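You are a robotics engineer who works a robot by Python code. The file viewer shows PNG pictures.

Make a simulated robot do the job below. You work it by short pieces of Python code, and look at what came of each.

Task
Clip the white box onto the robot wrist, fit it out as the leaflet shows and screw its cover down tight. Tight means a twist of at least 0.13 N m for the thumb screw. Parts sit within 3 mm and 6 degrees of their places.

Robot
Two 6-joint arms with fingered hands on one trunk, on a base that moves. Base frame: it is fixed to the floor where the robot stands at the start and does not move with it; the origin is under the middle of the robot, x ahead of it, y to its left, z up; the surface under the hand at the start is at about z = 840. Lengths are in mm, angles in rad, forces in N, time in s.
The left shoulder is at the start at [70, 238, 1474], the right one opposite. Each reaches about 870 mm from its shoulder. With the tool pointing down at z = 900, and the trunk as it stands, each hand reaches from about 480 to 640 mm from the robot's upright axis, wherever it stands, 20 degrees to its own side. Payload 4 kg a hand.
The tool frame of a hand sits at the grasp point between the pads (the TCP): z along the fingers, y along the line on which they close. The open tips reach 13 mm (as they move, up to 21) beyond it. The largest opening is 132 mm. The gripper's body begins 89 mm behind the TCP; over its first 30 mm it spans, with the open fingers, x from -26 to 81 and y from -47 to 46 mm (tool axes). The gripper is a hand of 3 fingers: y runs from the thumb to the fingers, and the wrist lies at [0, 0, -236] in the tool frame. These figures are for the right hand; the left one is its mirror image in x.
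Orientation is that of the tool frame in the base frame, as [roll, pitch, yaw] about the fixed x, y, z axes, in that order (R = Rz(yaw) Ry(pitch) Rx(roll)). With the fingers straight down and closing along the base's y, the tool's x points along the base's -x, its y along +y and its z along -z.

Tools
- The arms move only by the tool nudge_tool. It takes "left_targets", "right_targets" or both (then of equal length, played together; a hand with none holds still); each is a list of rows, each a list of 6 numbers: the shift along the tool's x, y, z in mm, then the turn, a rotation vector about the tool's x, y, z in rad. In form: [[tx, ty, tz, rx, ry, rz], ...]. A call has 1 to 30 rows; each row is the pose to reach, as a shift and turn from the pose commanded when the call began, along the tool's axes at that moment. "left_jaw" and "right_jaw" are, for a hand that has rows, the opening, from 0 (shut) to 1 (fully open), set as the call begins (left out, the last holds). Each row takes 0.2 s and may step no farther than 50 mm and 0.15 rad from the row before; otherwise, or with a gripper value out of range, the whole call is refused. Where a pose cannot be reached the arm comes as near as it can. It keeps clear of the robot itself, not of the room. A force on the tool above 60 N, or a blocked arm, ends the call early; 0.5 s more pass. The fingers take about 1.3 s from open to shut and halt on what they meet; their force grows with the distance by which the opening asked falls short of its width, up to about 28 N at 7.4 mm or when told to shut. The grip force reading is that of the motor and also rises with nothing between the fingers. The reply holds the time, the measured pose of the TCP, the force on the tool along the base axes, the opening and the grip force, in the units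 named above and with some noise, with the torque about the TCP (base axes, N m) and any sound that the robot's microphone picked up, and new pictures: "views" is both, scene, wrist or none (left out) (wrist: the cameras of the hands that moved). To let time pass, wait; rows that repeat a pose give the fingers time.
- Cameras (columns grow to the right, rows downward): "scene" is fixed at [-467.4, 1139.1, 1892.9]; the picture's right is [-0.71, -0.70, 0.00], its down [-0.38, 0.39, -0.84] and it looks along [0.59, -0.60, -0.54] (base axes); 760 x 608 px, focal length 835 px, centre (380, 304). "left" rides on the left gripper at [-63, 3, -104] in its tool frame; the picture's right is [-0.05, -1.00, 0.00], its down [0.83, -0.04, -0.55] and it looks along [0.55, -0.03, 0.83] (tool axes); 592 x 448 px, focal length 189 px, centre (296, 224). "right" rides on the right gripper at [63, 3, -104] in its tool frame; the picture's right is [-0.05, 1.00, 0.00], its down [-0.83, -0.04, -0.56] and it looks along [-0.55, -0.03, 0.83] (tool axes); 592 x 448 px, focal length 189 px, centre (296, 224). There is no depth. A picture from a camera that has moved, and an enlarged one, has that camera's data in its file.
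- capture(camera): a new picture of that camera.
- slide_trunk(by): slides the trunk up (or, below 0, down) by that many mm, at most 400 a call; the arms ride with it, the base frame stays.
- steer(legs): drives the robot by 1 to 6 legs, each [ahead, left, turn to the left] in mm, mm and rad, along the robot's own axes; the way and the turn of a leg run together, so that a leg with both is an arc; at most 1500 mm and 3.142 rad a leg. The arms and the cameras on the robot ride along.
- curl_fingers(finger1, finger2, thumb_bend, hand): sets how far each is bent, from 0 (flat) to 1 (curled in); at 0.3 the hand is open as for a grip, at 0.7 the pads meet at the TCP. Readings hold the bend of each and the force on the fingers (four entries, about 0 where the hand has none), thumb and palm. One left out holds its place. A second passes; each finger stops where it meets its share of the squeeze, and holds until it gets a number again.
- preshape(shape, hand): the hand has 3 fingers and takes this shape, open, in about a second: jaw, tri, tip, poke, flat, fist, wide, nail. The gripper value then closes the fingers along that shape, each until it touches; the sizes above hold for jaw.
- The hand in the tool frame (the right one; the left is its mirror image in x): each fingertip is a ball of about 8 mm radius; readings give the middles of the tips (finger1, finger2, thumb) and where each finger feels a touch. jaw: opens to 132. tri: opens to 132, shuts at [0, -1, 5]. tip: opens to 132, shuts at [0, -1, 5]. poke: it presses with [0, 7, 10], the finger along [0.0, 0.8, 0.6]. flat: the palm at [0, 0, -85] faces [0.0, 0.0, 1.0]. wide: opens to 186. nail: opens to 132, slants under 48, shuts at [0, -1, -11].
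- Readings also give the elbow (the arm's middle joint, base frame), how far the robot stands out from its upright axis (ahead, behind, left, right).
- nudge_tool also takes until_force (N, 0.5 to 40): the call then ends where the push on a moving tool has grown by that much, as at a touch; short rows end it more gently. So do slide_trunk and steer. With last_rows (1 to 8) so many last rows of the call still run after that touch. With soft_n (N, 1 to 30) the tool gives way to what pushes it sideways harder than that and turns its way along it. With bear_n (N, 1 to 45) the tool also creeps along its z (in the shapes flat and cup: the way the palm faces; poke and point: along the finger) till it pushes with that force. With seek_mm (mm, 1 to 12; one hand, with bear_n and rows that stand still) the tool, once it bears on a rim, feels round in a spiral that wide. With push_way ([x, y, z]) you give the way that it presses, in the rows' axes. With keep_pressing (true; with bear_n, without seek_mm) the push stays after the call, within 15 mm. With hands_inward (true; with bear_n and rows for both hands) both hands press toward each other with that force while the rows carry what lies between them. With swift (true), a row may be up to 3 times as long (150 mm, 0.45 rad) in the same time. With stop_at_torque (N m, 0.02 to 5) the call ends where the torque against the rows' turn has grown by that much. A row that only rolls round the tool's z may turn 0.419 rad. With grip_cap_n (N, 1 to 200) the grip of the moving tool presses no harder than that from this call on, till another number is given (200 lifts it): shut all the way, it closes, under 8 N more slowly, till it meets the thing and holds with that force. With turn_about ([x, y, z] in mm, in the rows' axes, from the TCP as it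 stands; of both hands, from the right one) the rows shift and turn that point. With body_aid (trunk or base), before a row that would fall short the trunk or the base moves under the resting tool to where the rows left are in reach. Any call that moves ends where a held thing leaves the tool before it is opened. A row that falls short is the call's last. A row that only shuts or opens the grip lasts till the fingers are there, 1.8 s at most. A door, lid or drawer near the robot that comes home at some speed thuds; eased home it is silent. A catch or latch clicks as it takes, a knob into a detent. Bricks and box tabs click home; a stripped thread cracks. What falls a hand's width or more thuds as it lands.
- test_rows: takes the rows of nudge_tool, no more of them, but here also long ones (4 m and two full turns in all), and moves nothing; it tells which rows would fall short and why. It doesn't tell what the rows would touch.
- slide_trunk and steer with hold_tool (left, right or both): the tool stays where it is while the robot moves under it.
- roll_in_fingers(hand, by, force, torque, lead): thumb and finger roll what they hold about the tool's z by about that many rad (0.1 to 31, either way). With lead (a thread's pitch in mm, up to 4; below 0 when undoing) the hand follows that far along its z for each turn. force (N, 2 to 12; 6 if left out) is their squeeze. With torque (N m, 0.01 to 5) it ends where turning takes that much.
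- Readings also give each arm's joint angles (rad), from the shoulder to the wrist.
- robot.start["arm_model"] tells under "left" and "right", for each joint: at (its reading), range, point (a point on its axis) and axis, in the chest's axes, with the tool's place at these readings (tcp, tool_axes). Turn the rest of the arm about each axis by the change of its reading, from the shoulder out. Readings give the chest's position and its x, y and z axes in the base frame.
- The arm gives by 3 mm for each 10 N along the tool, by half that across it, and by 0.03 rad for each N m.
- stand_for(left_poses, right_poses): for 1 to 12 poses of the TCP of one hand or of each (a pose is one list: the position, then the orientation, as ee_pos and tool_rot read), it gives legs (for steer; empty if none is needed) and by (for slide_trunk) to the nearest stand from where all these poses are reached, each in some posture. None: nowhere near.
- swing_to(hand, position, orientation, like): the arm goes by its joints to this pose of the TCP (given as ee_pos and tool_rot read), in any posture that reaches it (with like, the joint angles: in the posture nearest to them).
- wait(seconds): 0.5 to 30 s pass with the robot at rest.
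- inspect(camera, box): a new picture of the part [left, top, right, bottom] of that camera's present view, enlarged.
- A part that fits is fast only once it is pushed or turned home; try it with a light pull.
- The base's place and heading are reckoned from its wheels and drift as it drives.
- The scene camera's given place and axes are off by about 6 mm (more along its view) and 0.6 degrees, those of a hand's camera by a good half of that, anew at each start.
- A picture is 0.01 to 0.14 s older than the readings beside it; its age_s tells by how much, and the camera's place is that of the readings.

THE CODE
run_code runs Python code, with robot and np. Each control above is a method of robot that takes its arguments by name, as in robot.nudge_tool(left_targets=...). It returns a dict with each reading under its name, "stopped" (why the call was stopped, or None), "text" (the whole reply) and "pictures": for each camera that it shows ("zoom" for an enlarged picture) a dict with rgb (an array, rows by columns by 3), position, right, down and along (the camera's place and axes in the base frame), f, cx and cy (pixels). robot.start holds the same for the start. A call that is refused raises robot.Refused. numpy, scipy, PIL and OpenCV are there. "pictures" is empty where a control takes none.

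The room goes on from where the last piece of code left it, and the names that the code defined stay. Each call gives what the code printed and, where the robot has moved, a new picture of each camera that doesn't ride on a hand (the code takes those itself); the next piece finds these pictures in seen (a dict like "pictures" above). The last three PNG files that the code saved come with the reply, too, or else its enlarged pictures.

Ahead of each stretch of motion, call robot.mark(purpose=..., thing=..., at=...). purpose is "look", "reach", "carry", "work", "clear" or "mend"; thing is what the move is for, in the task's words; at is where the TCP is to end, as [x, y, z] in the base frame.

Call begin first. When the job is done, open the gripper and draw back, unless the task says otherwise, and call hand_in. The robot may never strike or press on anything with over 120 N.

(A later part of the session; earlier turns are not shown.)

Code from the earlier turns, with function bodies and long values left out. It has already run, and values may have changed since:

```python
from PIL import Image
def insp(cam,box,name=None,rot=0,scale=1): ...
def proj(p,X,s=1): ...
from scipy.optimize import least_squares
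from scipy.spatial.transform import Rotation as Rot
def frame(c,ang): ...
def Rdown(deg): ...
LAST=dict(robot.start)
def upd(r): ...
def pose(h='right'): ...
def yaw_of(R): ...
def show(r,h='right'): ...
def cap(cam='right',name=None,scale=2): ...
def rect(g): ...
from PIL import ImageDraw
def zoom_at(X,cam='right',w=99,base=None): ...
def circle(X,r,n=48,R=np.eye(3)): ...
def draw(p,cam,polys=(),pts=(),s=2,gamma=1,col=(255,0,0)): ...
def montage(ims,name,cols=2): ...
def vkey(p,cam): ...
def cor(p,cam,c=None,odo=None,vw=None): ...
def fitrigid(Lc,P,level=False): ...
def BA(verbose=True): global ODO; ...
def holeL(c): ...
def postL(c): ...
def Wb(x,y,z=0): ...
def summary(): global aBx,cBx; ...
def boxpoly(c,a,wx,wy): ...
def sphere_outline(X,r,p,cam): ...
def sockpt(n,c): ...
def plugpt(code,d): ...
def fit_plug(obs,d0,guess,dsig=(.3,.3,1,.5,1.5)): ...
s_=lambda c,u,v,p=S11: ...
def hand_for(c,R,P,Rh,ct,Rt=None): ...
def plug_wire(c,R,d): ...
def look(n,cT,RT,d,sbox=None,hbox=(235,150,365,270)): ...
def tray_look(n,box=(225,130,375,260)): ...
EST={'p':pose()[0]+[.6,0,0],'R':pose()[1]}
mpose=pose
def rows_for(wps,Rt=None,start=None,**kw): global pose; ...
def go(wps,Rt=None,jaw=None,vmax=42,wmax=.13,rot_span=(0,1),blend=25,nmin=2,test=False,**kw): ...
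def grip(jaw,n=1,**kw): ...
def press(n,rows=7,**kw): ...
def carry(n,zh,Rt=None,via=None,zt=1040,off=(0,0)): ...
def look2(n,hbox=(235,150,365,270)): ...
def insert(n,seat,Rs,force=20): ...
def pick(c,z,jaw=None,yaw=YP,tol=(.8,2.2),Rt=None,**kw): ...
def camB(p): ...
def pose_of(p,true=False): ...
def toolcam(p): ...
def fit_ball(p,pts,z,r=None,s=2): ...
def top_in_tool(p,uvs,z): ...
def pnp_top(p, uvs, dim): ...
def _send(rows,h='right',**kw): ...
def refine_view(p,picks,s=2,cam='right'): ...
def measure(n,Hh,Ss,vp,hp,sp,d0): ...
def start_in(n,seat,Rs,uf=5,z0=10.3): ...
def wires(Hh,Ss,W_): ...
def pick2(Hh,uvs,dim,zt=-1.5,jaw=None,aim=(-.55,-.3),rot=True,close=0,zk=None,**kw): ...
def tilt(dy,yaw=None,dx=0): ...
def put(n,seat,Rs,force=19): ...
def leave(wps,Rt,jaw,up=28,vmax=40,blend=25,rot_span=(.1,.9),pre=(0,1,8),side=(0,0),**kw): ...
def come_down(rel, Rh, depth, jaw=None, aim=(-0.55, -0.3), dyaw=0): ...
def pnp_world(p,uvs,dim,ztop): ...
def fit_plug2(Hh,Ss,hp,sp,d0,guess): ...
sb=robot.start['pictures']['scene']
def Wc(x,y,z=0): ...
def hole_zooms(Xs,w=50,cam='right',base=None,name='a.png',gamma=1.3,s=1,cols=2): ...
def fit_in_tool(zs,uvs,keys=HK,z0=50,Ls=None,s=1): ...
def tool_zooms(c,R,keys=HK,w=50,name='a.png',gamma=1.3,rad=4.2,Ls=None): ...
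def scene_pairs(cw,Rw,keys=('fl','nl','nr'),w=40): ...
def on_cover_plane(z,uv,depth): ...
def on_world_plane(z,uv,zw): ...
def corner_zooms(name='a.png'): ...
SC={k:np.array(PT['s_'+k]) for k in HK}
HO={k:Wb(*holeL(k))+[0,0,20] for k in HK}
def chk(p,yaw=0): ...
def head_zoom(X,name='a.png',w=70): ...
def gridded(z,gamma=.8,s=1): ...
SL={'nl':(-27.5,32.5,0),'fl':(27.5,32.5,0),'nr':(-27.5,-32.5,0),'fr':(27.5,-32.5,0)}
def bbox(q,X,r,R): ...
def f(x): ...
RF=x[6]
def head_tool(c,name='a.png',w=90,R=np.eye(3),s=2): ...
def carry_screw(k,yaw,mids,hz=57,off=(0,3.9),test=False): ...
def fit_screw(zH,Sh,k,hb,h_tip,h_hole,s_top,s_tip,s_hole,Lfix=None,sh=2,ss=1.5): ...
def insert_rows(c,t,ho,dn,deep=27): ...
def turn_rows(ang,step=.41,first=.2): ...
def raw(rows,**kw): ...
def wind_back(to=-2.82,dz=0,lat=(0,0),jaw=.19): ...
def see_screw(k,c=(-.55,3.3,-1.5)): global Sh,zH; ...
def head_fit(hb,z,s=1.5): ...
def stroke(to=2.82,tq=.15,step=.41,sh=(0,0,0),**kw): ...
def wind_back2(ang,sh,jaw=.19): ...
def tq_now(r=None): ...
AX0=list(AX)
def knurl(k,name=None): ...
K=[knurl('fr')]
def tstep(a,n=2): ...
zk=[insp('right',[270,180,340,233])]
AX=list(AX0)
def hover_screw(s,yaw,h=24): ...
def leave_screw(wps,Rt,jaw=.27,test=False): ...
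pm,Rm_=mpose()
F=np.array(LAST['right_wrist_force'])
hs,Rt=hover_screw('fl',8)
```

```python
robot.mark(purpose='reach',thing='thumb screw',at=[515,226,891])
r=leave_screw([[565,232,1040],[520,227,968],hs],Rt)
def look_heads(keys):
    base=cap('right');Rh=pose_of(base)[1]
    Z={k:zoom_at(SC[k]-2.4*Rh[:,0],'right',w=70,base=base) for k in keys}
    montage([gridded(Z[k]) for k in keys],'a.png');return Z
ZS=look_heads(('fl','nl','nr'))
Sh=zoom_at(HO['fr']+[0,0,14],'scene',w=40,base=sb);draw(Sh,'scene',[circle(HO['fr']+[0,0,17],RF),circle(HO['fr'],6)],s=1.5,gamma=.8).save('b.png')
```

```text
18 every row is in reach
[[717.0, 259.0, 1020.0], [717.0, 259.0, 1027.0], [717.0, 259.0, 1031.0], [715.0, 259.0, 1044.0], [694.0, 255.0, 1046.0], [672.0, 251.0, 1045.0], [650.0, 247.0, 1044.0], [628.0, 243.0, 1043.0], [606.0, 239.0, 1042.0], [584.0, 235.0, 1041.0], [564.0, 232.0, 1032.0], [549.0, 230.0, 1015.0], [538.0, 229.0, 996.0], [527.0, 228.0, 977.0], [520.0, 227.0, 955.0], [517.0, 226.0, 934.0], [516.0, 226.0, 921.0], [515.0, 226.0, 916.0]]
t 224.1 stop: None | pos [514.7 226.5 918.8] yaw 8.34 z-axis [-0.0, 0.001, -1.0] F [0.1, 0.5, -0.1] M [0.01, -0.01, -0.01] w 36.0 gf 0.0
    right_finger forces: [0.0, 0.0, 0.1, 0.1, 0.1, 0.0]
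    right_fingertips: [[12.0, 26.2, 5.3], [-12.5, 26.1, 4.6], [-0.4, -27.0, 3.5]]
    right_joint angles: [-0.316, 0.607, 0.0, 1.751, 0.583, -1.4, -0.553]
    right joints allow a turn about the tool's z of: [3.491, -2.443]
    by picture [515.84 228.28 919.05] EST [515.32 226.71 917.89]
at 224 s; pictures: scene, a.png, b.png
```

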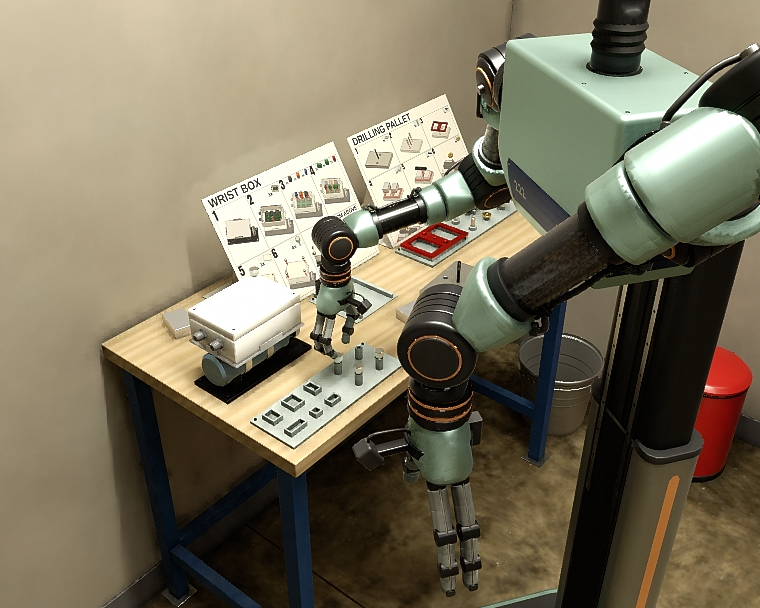

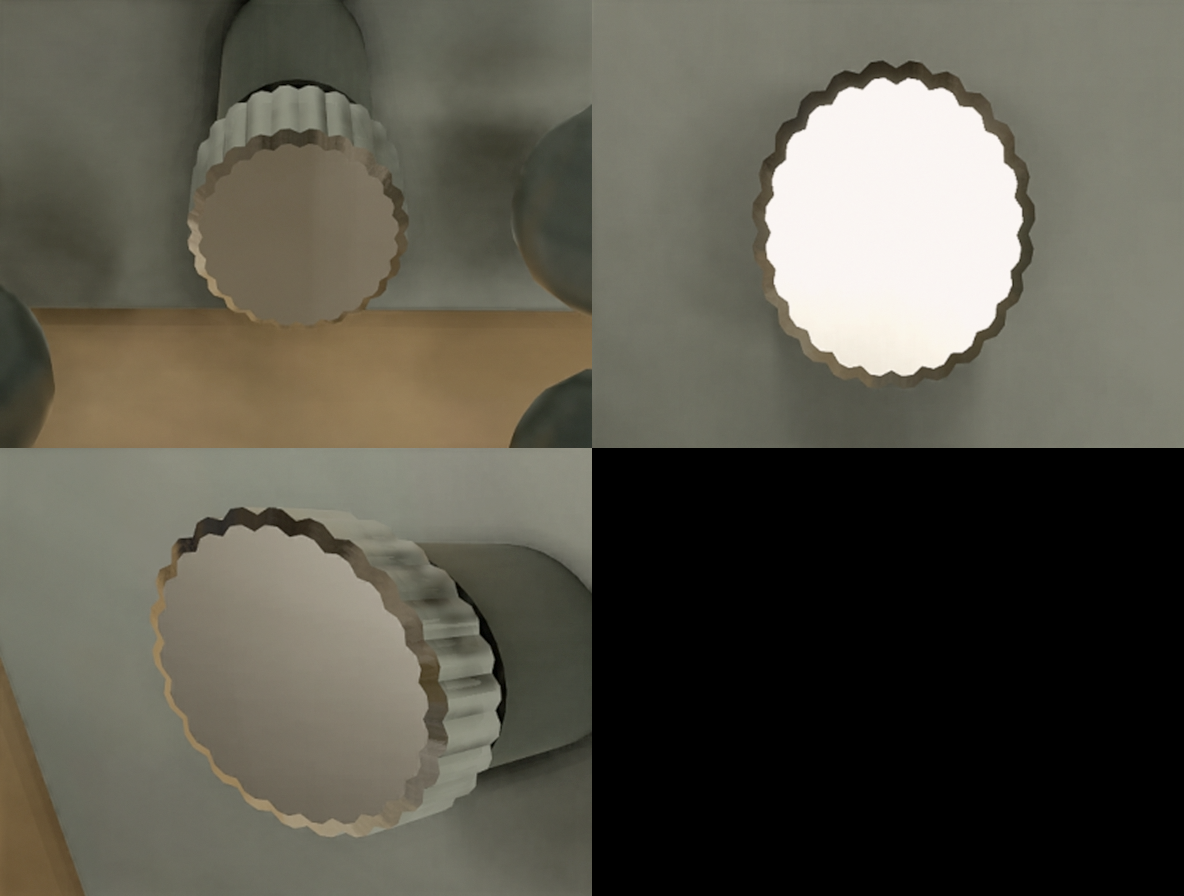

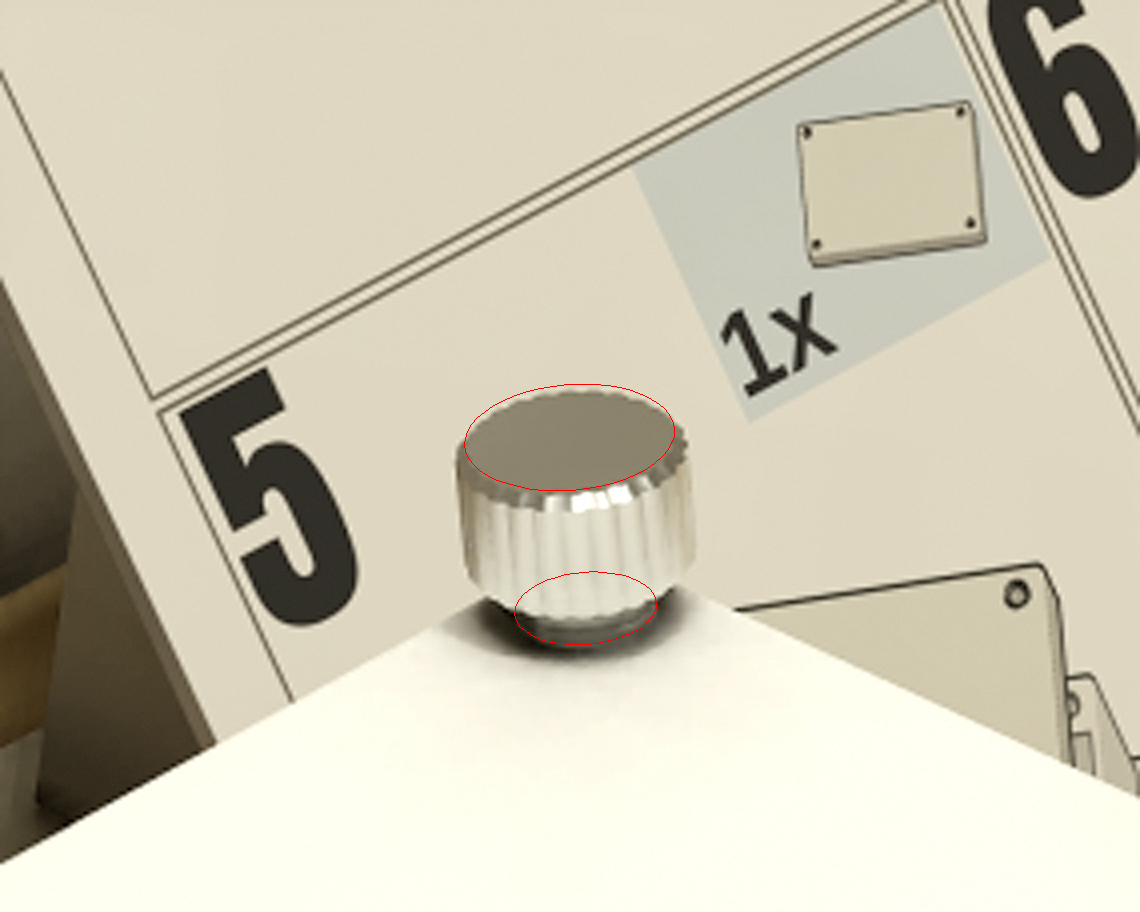

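```python
def fit_heads(Z,BB,key):
    Ph,Rh=pose_of(Z[key]);R0=Rh.T@frame(0,4.7);ks=list(BB)
    def f(x):
        R=Rot.from_rotvec(x[3:6]).as_matrix()@R0
        return np.r_[np.concatenate([bbox(toolcam(Z[k]),x[:3]+R@(np.array(SL[k])-SL[key]),RF,R)-BB[k] for k in ks]),x[3:5]/.003,x[5]/.004,((Rh@x[:3])[2]-(892.35-(Ph[2]+mpose()[0][2])/2))/.8]
    r_=least_squares(f,np.r_[Rh.T@(SC[key]-Ph),0,0,0],x_scale=[1,1,1,.01,.01,.01]);print(r_.x[:3],np.degrees(r_.x[3:]),np.round(r_.fun,1));return r_.x[:3]
st=fit_heads(ZS,{'fl':(201,398,144,323),'nl':(173,431,77,376),'nr':(160,428,77,376)},'fl')
PICK=np.array([-1.0,3.5,-1.0])
def down_on(st):
    d=st-PICK;r=_send([[d[0],d[1],d[2]*.5,0,0,0],[d[0],d[1],d[2]-3,0,0,0],[d[0],d[1],d[2],0,0,0]])
    return head_tool(PICK,w=110,s=1.5)
zH=down_on(st)
```

```text
[-0.33  1.22 25.76] [-0.1   0.05 -0.16] [-2.2  1.3 -1.6  0.9  0.6 -0.3  0.3 -0.2 -1.   1.6 -0.2  0.6 -0.6  0.3 -0.7  1. ]
t 225.0 stop: None | pos [514.7 224.9 892. ] yaw 8.17 z-axis [0.0, -0.001, -1.0] F [0.2, -0.5, -0.2] M [-0.02, 0.0, 0.01] w 36.0 gf 0.1
    right_finger forces: [0.1, 0.0, 0.0, 0.1, 0.0, 0.0]
    right_fingertips: [[12.0, 26.2, 5.3], [-12.5, 26.1, 4.6], [-0.4, -27.0, 3.5]]
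    right_joint angles: [-0.297, 0.55, 0.0, 1.662, 0.539, -1.349, -0.607]
    right joints allow a turn about the tool's z of: [3.491, -2.269]
    by picture [514.45 224.87 890.92] EST [514.9  224.47 891.2 ]
at 225 s; pictures: scene, a.png
```

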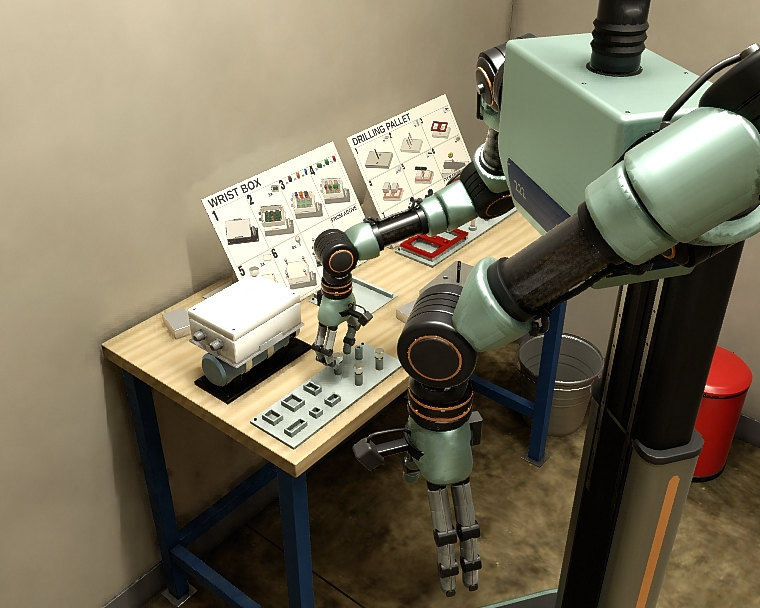

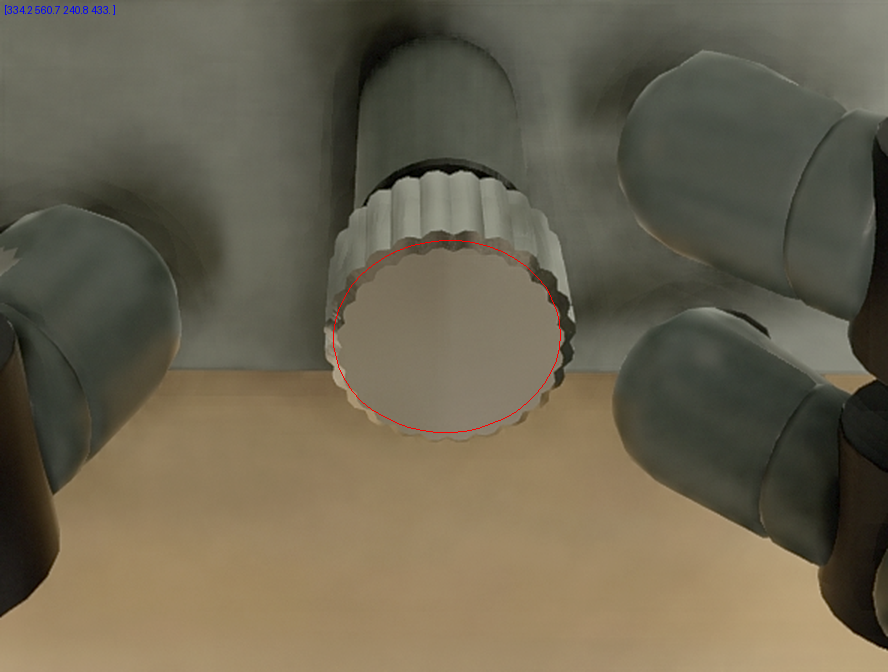

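```python
r=grip(0,grip_cap_n=12)
def carry_screw(k,yaw,mids,hz=54,off=(-1.0+2.4,3.5),test=False):
    Rt=Rdown(yaw);hv=HO[k]+[0,0,hz]-Rt@np.array([off[0],off[1],0]);p0=EST['p'].copy()
    robot.mark(purpose='carry',thing='thumb screw',at=[round(float(v)) for v in HO[k]+[0,0,19]])
    rows=[np.r_[np.array([0,0,z])@EST['R'],0,0,0] for z in (7,20,34)]
    rows+=rows_for([p0+[0,0,62]]+[np.array(m,float) for m in mids]+[hv],Rt,start=p0+[0,0,34],vmax=38,wmax=.147,blend=30,rot_span=(0,1))
    t=robot.test_rows(right_targets=[list(map(float,x)) for x in rows])['text'].split('\n')[0];print(len(rows),t)
    print(np.round([EST['p']+EST['R']@np.array(x[:3]) for x in rows],0).tolist())
    if test or 'every row' not in t: return
    return _send(rows)
def see_hover(k):
    global zH,Sh
    zH=head_tool(np.array([-1.,3.5,-1.]),w=110)
    Sh=zoom_at(HO[k]+[0,0,28],'scene',w=60,base=sb);draw(Sh,'scene',[circle(HO[k],4.2)],s=1.5,gamma=1.1).save('b.png')
f=LAST['right_finger forces']
if min(f[0],f[1])>3:
    r=carry_screw('nl',128,[[548,310,1035],[574,385,1060]])
    if r: see_hover('nl')
```

```text
t 226.7 stop: None | pos [514.9 225.1 892.2] yaw 8.17 z-axis [0.0, -0.001, -1.0] F [-0.6, -0.1, -0.8] M [-0.04, 0.01, -0.02] w 12.3 gf 12.2
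    right_mean force: [-0.17, 0.11, 0.04]
    right_finger forces: [5.2, 4.8, 0.1, 0.0, 9.8, 0.0]
    right_fingertips: [[11.7, 13.4, 5.1], [-12.4, 13.9, 5.3], [-0.6, -13.5, 3.3]]
    right_touch: [[8.5, 10.5, 4.4], [-6.6, 10.2, 4.5], [0.8, -5.5, 4.5]]
    right_joint angles: [-0.297, 0.55, 0.0, 1.662, 0.539, -1.347, -0.607]
    right joints allow a turn about the tool's z of: [3.491, -2.269]
    by picture [514.62 225.   891.06] EST [514.9  224.47 891.2 ]
20 every row is in reach
[[515.0, 224.0, 898.0], [515.0, 224.0, 911.0], [515.0, 224.0, 925.0], [515.0, 224.0, 929.0], [515.0, 225.0, 940.0], [517.0, 229.0, 957.0], [522.0, 242.0, 970.0], [527.0, 255.0, 982.0], [532.0, 268.0, 995.0], [537.0, 281.0, 1007.0], [542.0, 294.0, 1019.0], [547.0, 308.0, 1030.0], [553.0, 324.0, 1039.0], [558.0, 340.0, 1045.0], [564.0, 357.0, 1051.0], [570.0, 374.0, 1056.0], [579.0, 390.0, 1059.0], [590.0, 404.0, 1059.0], [598.0, 412.0, 1059.0], [600.0, 415.0, 1059.0]]
t 231.2 stop: None | pos [ 600.   414.2 1059.3] yaw 127.86 z-axis [0.002, -0.004, -1.0] F [-0.3, -1.1, -1.0] M [0.01, -0.01, -0.01] w 12.4 gf 11.7
    right_finger forces: [6.0, 5.3, 0.0, 0.0, 10.0, 0.1]
    right_fingertips: [[11.7, 13.4, 5.1], [-12.4, 13.9, 5.3], [-0.6, -13.5, 3.3]]
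    right_touch: [[7.2, 10.1, 5.7], [-7.4, 10.8, 4.6], [-0.1, -5.2, 4.6]]
    right_joint angles: [0.421, 0.386, 0.0, 1.431, 0.365, -1.859, -2.801]
    right joints allow a turn about the tool's z of: [5.76, -0.175]
    by picture [ 600.43  416.18 1057.15] EST [ 600.24  415.01 1058.5 ]
at 231 s; pictures: scene, a.png, b.png
```

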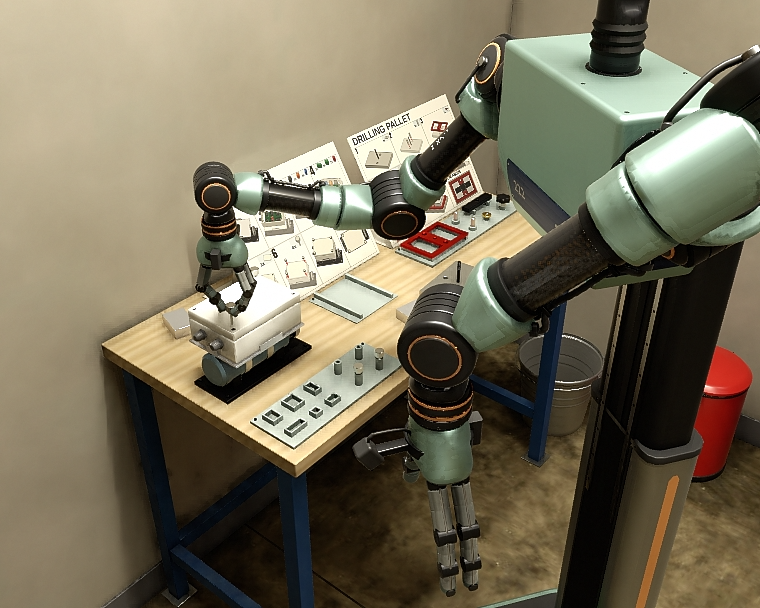

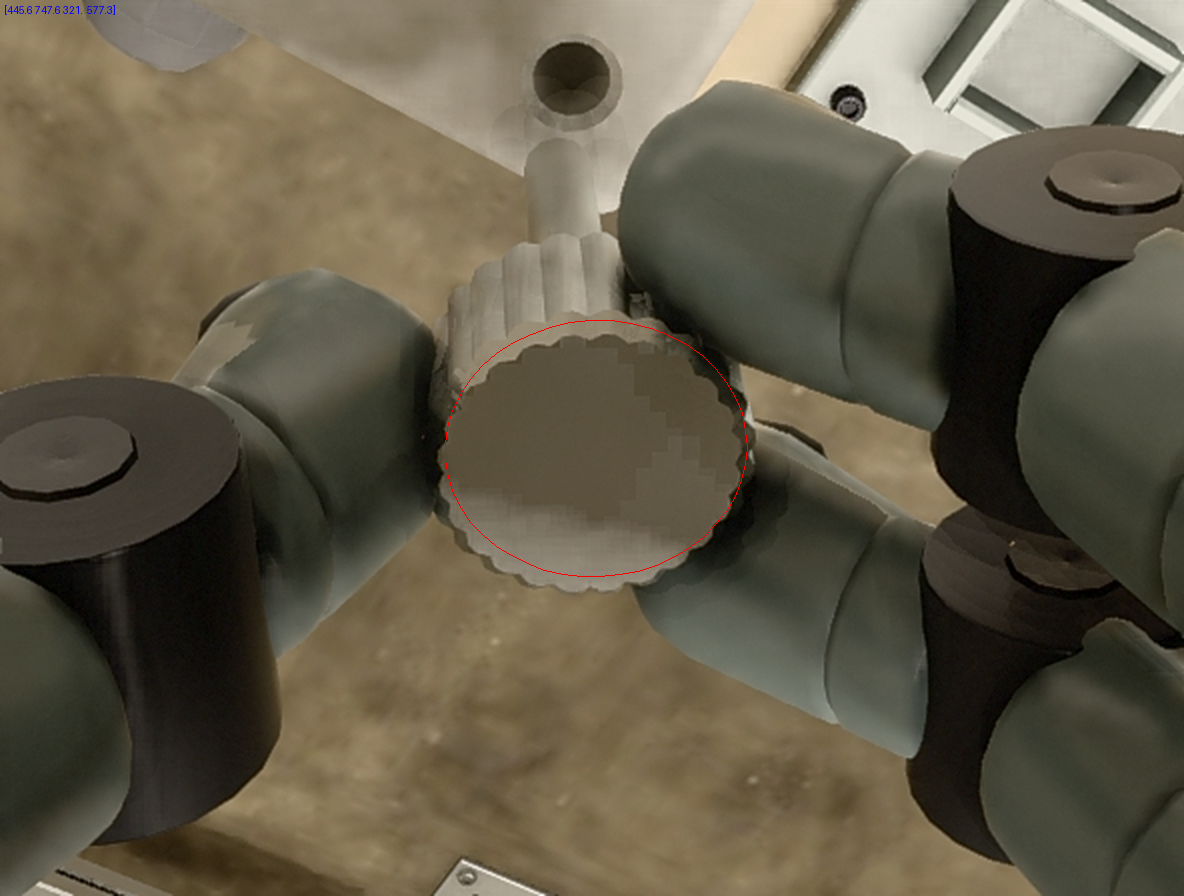

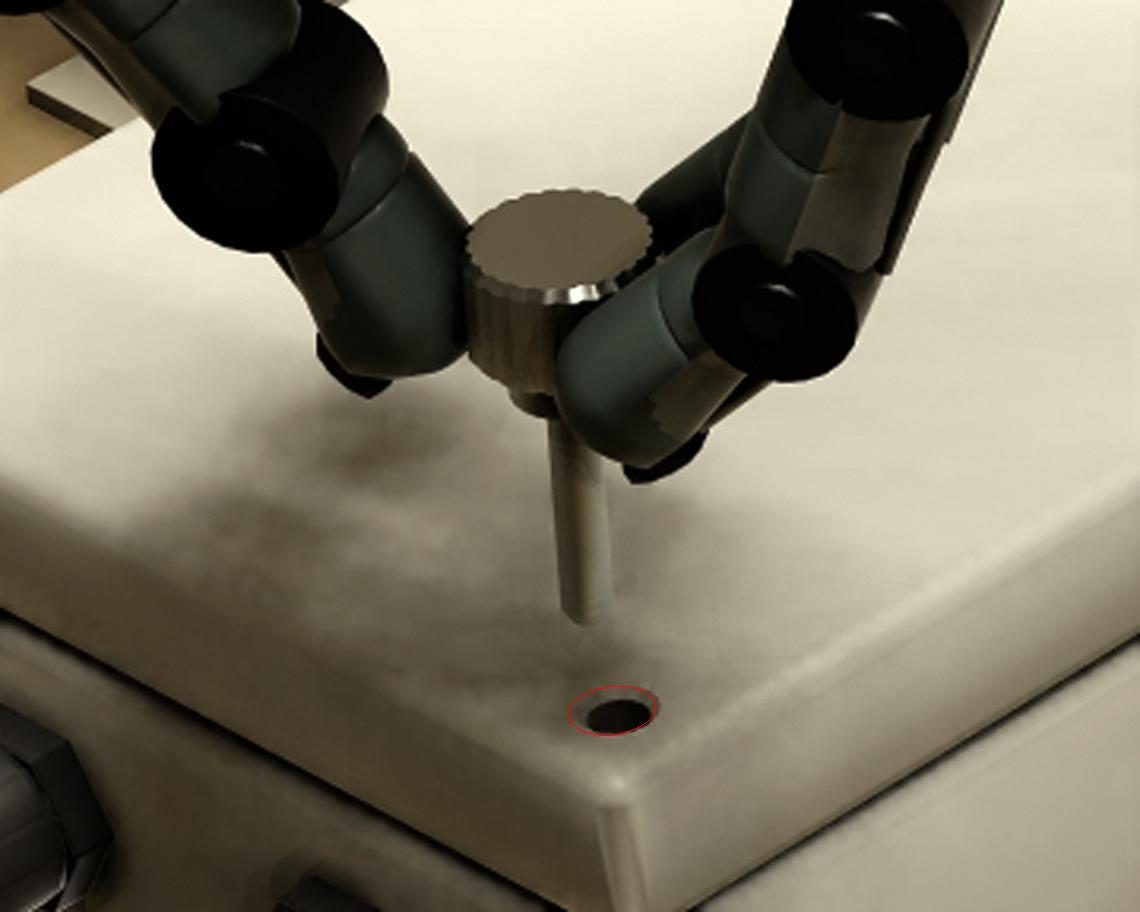

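```python
c_,t_,ho_,a_,dn_=fit_screw(zH,Sh,'nl',(439,742,334,591),(558,171),(572.5,81.5),(559.5,240),(585,601),(617.5,710),Lfix=42.5)
_=insert_rows(c_,t_,ho_,dn_)
```

```text
head [-1.11  3.13 -2.27] tip ball [-1.39  1.66 40.15] len 42.44698329330527 hole [ 0.11  3.14 54.01] axis deg [-0.37 -1.99] vertical in tool [-0.18  0.02] res [-0.2  0.3 -0.3  0.5 -0.4 -0.1  0.3 -0.   0.4  0.1 -0.1 -0.9 -0.3] Hw [-0.19 -0.46  0.  ]
gap 11.359702881996824 [1.54 1.47] [ 1.4  -0.02]
at 231 s; pictures: none, as the robot has not moved
```

```python
r=_send(insert_rows(c_,t_,ho_,dn_),until_force=4)
see_screw('nl')
```

```text
gap 11.359702881996824 [1.54 1.47] [ 1.4  -0.02]
t 234.1 stop: stopped in row 11 (right hand): the force on the tool changed by as much as was asked; the commanded pose now lies on the row's line, as far along as the tool got | pos [ 601.6  414.  1023.8] yaw 127.80 z-axis [0.0, -0.001, -1.0] F [-0.7, 0.4, -0.4] M [-0.03, 0.04, -0.02] w 12.4 gf 12.3
    right_finger forces: [6.7, 6.0, 0.0, 0.0, 10.5, 0.0]
    right_fingertips: [[11.7, 13.4, 5.1], [-12.1, 12.6, 4.6], [-0.6, -13.5, 3.3]]
    right_touch: [[8.5, 9.7, 5.1], [-7.5, 10.1, 4.9], [0.0, -6.5, 2.7]]
    right_joint angles: [0.401, 0.365, 0.0, 1.349, 0.34, -1.763, -2.826]
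    right joints allow a turn about the tool's z of: [5.76, -0.175]
    stopped in row 11 (right hand): the force on the tool changed by as much as was asked; the commanded pose now lies on the row's line, as far along as the tool got
    by picture [ 600.45  414.58 1023.18] EST [ 601.13  414.23 1023.49]
at 234 s; pictures: scene, a.png, b.png
```

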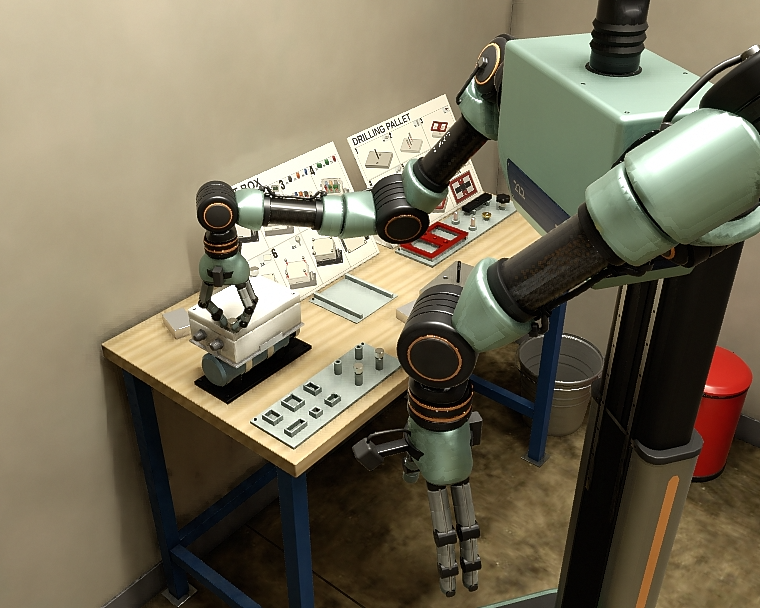

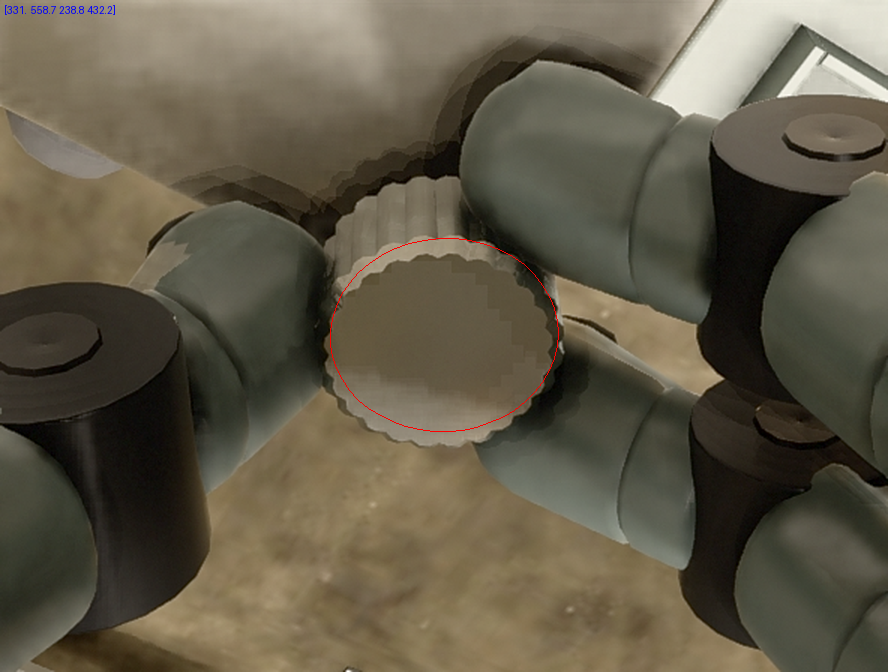

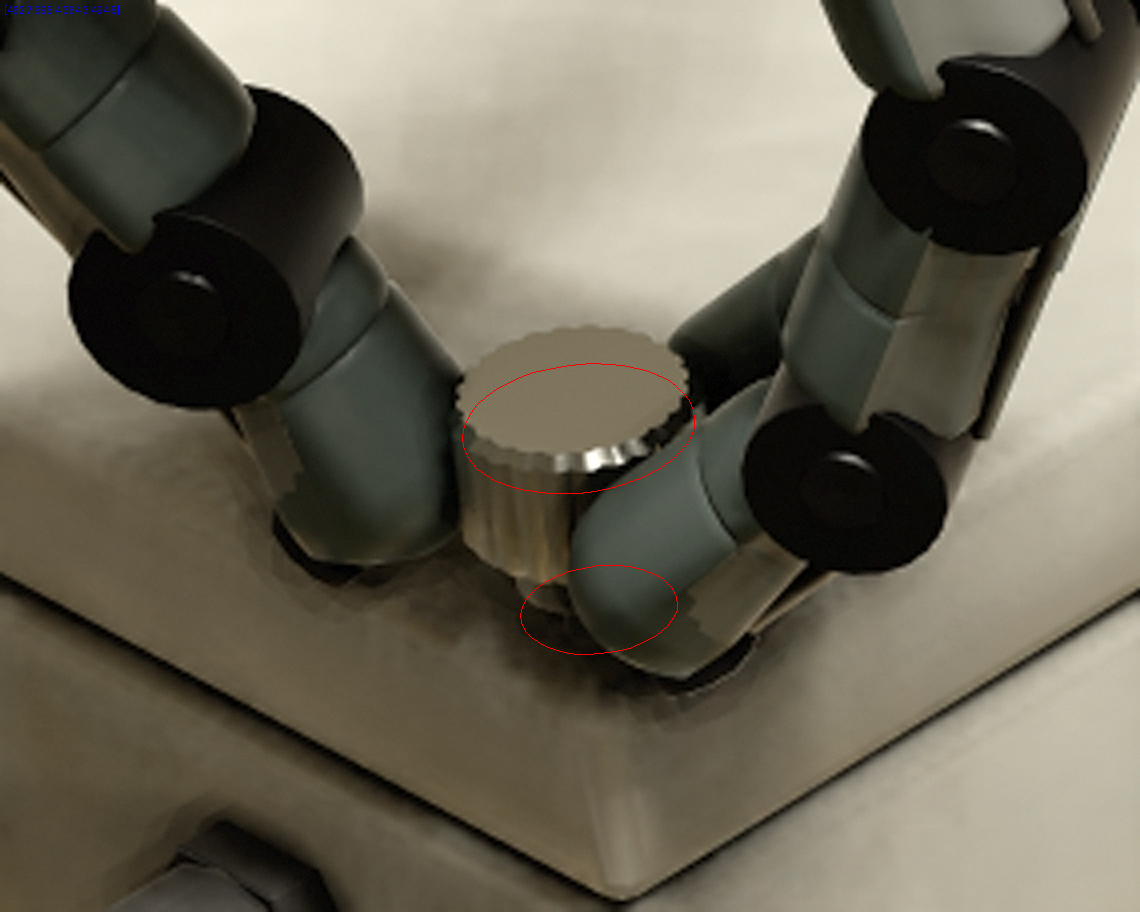

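```python
def quiet(rows,**kw):
    r=upd(robot.nudge_tool(right_targets=[list(map(float,x)) for x in rows],**kw))
    pm,Rm_=mpose();F=np.array(r['right_wrist_force']);pp,Rp=pose_of(cap());pm=(pm+pp)/2
    EST['p']=pm-np.array([.15*F[0],.15*F[1],.52*max(F[2],0)]);EST['R']=Rm_;ft=np.array(r['right_fingertips'])
    print('t',r['t'],'stop',(r['stopped'] or '')[:60],'p',np.round(pm,1),'j7',r['right_joint angles'][6],'Ftool',np.round(F@Rm_,1),'Mz',r['right_moment'][2],'tips y',ft[:,1],'ff',np.array(r['right_finger forces'])[[0,1,4]],[l for l in r['text'].split('\n') if l.startswith(('heard','right hand'))])
    return r
def pair(k):
    base=cap('right');c=np.array([-1.,3.45,-1.2]);u,v=proj(toolcam(base),c);z=insp('right',[int(u-40),int(v-30),int(u-40)+80,int(v-30)+60])
    im=gridded(z,.7);d=ImageDraw.Draw(im);uv=proj(toolcam(z),circle(c,RF))-.5;d.line([tuple(x) for x in np.vstack([uv,uv[:1]])],fill=(255,0,0))
    s=zoom_at(HO[k]+[0,0,14],'scene',w=40,base=sb);im2=draw(s,'scene',[circle(HO[k]+[0,0,16.5],RF)],s=1,gamma=.8)
    return [im.crop((146,74,446,374)),im2.crop((230,154,530,454))]
def off_by_fingers():
    y=np.array(LAST['right_fingertips'])[:,1];return np.array([(y[0]-y[1]-.3)/2.3,((y[0]+y[1])/2+y[2])/2-.7])
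def back(dz,gain=.7,to=-2.86):
    e=off_by_fingers()*gain;R=mpose()[1]
    # offset seen at the end of the stroke, expressed in the present tool axes
    sh=np.r_[e,dz];ang=to-LAST['right_joint angles'][6]
    rows=[np.r_[sh,x[3:]] for x in turn_rows(ang,step=.415,first=.04)]
    return quiet(rows,turn_about=AX,right_jaw=.19)
def fwd(to=2.86,tq=.09,step=.415,**kw):
    ang=to-LAST['right_joint angles'][6]
    return quiet([[0,0,0,0,0,.002],[0,0,0,0,0,.01]]+turn_rows(ang,step=step,first=.15),turn_about=AX,stop_at_torque=tq,right_jaw=0.,**kw)
def first(to=2.86):
    return quiet(turn_rows(to-LAST['right_joint angles'][6],step=.415),turn_about=AX,bear_n=3,stop_at_torque=.12)
robot.mark(purpose='work',thing='thumb screw',at=[round(float(v)) for v in HO['nl']+[0,0,15]])
IM=pair('nl');r=first();IM+=pair('nl')
if not r['stopped']:
    r=back(-.52*max(0,LAST['right_wrist_force'][2])*.5-.75+.2);IM+=pair('nl')
    r=fwd();IM+=pair('nl')
montage(IM,'a.png',cols=4)
```

```text
t 238.5 stop  p [ 599.6  415.1 1022.5] j7 2.864 Ftool [-0.1  1.  -1.7] Mz 0.05 tips y [ 13.2  12.6 -13.1] ff [ 7.3  6.8 10.2] []
t 241.9 stop  p [ 600.3  415.4 1022.9] j7 -2.864 Ftool [-0.5 -0.3  0.4] Mz 0.04 tips y [ 19.9  21.6 -22.4] ff [0. 0. 0.] []
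t 245.8 stop  p [ 598.1  416.7 1021.5] j7 2.864 Ftool [-2.9  2.1  0.2] Mz 0.0 tips y [ 16.2  11.6 -12.1] ff [6.  6.4 8.1] []
at 246 s; pictures: scene, a.png
```

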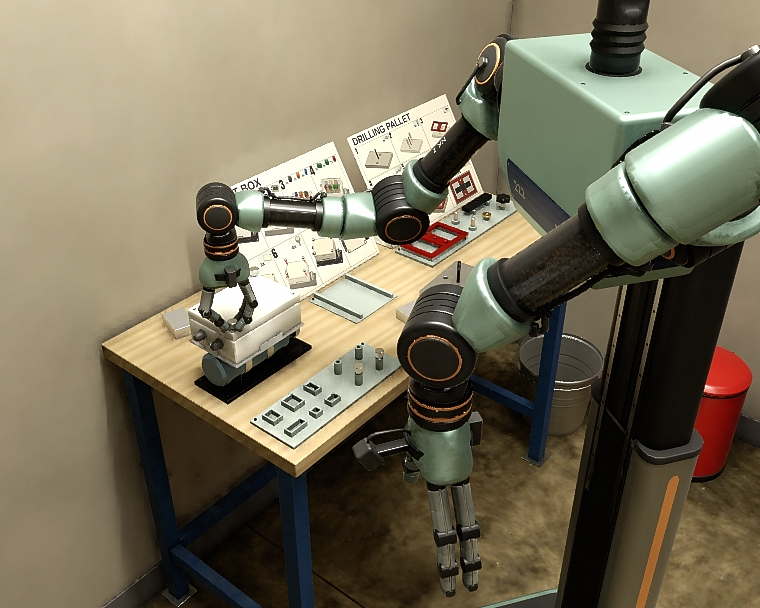

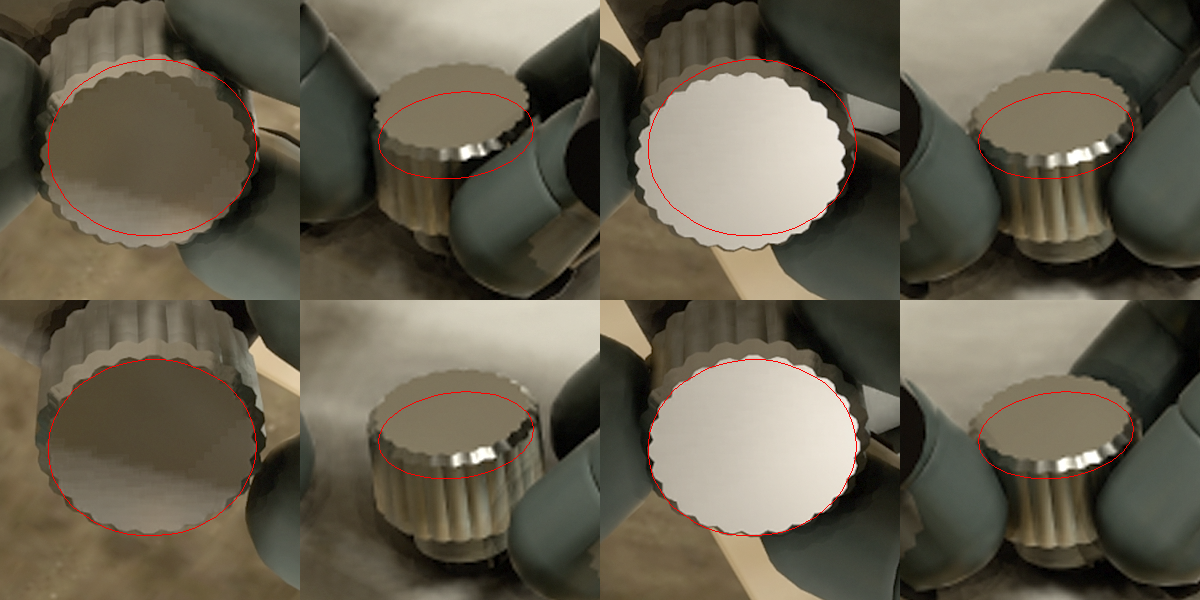

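```python
IM=[]
for i in range(2):
    r=back(0.1);IM+=pair('nl')
    r=fwd();IM+=pair('nl')
    if r['stopped']: break
montage(IM,'a.png',cols=4)
```

```text
t 249.2 stop  p [ 602.3  415.4 1022.4] j7 -2.869 Ftool [-0.2  0.7  0.4] Mz -0.02 tips y [ 20.6  21.1 -20.3] ff [0.  0.  0.1] []
t 253.1 stop  p [ 600.9  415.7 1021.1] j7 2.869 Ftool [-3.   2.7  0.2] Mz 0.0 tips y [ 13.9  15.8 -12.3] ff [6.6 7.3 9.3] []
t 256.8 stop  p [ 602.6  414.7 1022.2] j7 -2.868 Ftool [-0.5 -0.7 -0.4] Mz 0.02 tips y [ 20.1  20.5 -22.5] ff [0.  0.1 0. ] []
t 260.7 stop  p [ 601.7  415.9 1021.6] j7 2.868 Ftool [-0.5 -1.3 -0.6] Mz 0.01 tips y [ 12.9  16.5 -11.9] ff [5.4 5.9 9.2] []
at 261 s; pictures: scene, a.png
```

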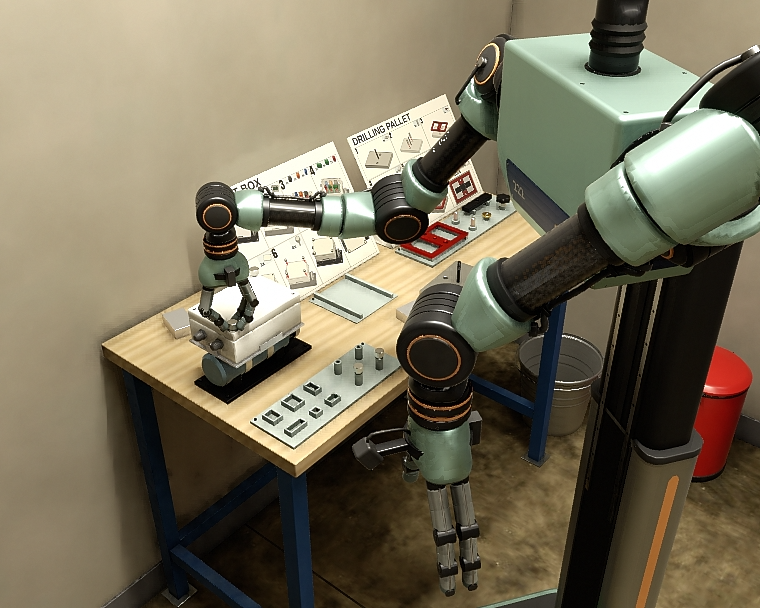

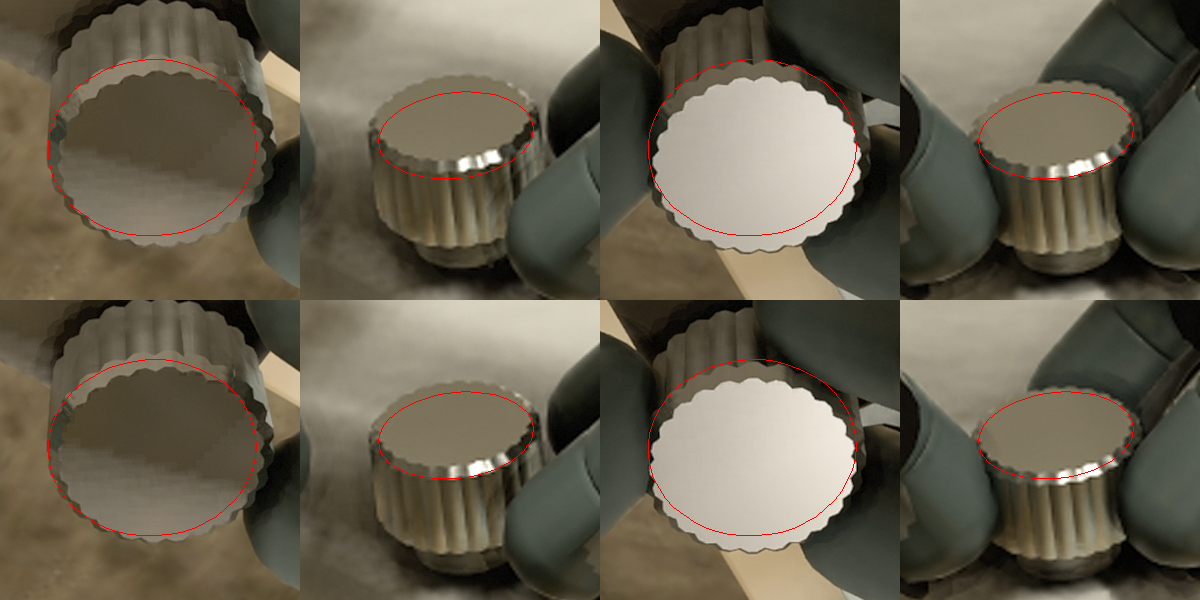

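```python
IM=[]
r=back(1.3,gain=.9);IM+=pair('nl')
r=fwd(tq=.07,step=.35);IM+=pair('nl')
montage(IM,'a.png',cols=4)
```

```text
t 264.1 stop  p [ 600.6  414.8 1021.1] j7 -2.868 Ftool [0.  0.1 0.2] Mz 0.03 tips y [ 20.8  20.1 -21.9] ff [0. 0. 0.] []
t 268.4 stop stopped in row 18 (right hand): the torque grew by the amoun p [ 597.8  415.5 1020.4] j7 2.028 Ftool [ 2.8  1.8 -0.2] Mz 0.05 tips y [ 11.1  15.  -12.8] ff [6.6 7.5 8.7] []
at 268 s; pictures: scene, a.png
```

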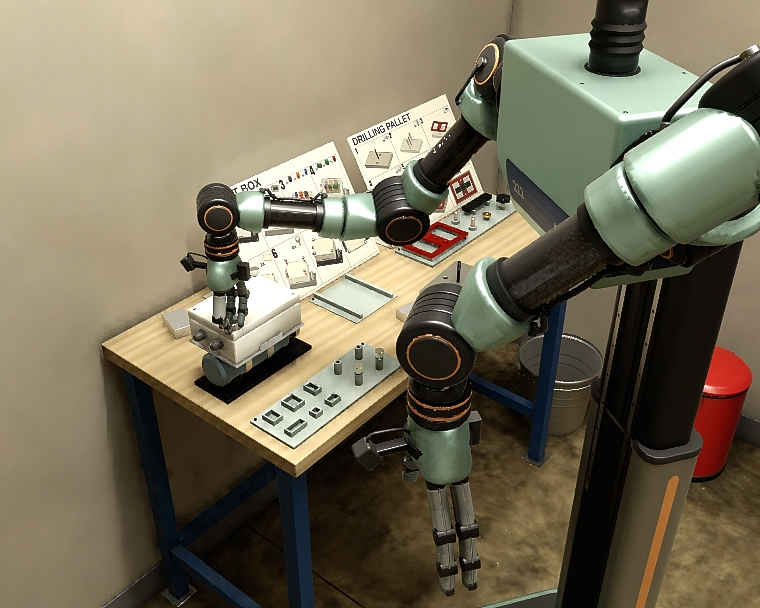

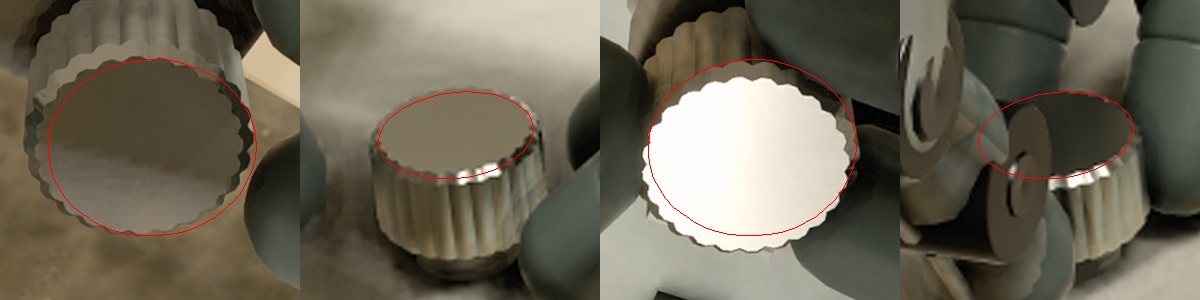

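```python
def set_ax():
    global AX
    y=np.array(LAST['right_fingertips'])[:,1];AX=[float(np.clip((y[0]-y[1]-.3)/2.3,-2.7,2.7)),3.5,5.]
def tighten(a,n=3,cap=None):
    set_ax();rows=[[0,0,0,0,0,a*(i+1)/n] for i in range(n)]+[[0,0,0,0,0,a]]*2
    kw=dict(grip_cap_n=cap,right_jaw=0.) if cap else {}
    r=quiet(rows,turn_about=AX,**kw);set_ax();return tq_now(r)
m=tighten(.25,4,cap=22);IM=pair('nl');montage(IM,'a.png',cols=2)
```

```text
t 269.7 stop  p [ 599.9  415.7 1020.1] j7 2.272 Ftool [ 3.4 -0.1  0.7] Mz 0.11 tips y [ 10.9  13.9 -11.9] ff [12.  11.9 17.8] []
   torque on screw (cw +): 0.098   raw Mz 0.110  F tool [ 3.1  0.7 -0.1] j7 2.272
at 270 s; pictures: scene, a.png
```

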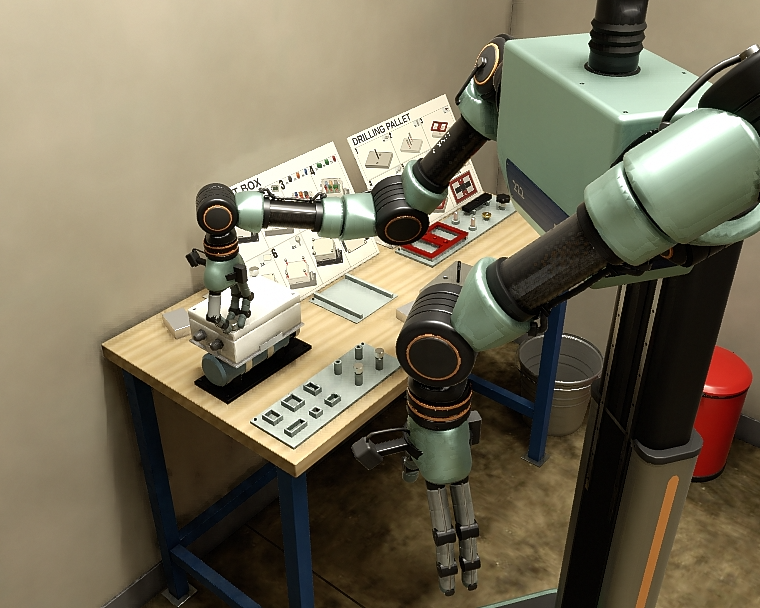

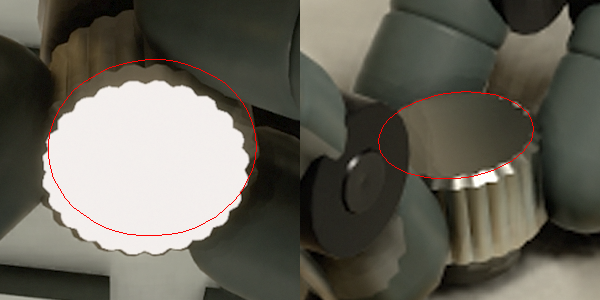

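```python
m=tighten(.25,3);IM+=pair('nl');montage(IM,'a.png',cols=4)
```

```text
t 270.8 stop  p [ 599.7  415.3 1020. ] j7 2.522 Ftool [ 3.  -0.7 -1. ] Mz 0.14 tips y [ 10.9  13.9 -11.9] ff [14.3 11.9 18.6] []
   torque on screw (cw +): 0.127   raw Mz 0.140  F tool [ 3.5  0.3 -0.3] j7 2.522
at 271 s; pictures: scene, a.png
```

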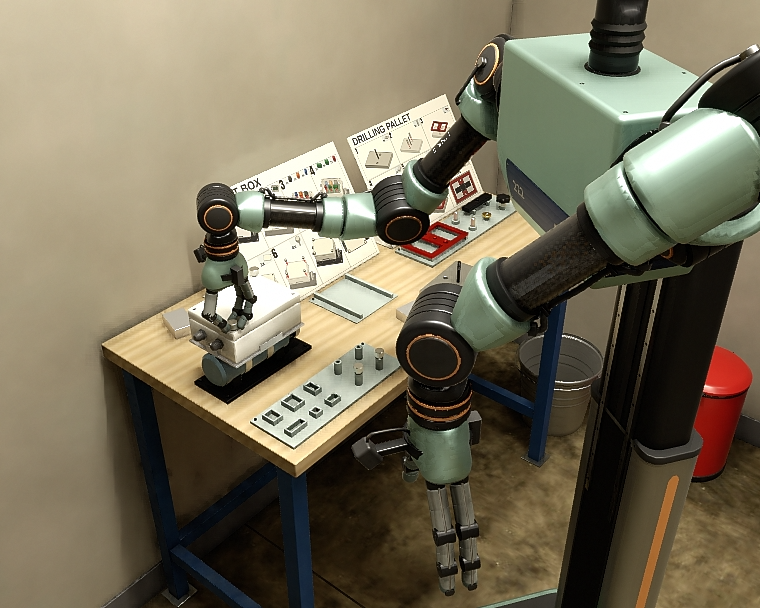

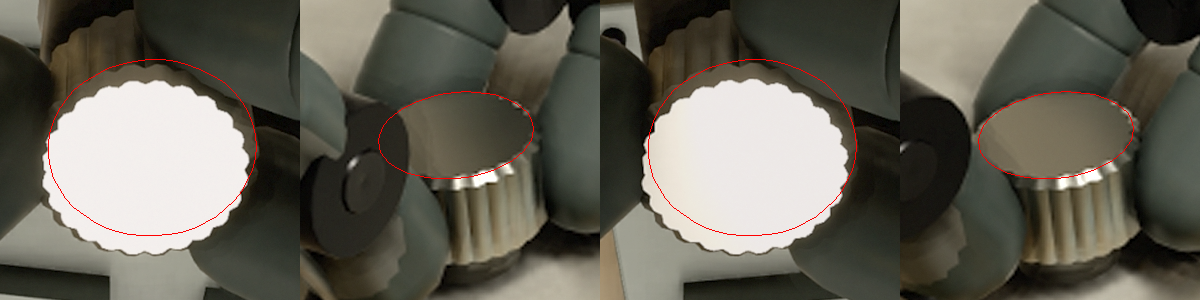

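```python
m=tighten(.42,3);IM+=pair('nl');montage(IM[2:],'a.png',cols=4)
```

```text
t 271.9 stop  p [ 600.8  414.6 1020.4] j7 2.934 Ftool [ 2.2 -2.  -1. ] Mz 0.13 tips y [ 10.9  13.9 -11.9] ff [15.2 12.7 20.1] []
   torque on screw (cw +): 0.127   raw Mz 0.130  F tool [ 1.5 -1.4 -0.2] j7 2.934
at 272 s; pictures: scene, a.png
```

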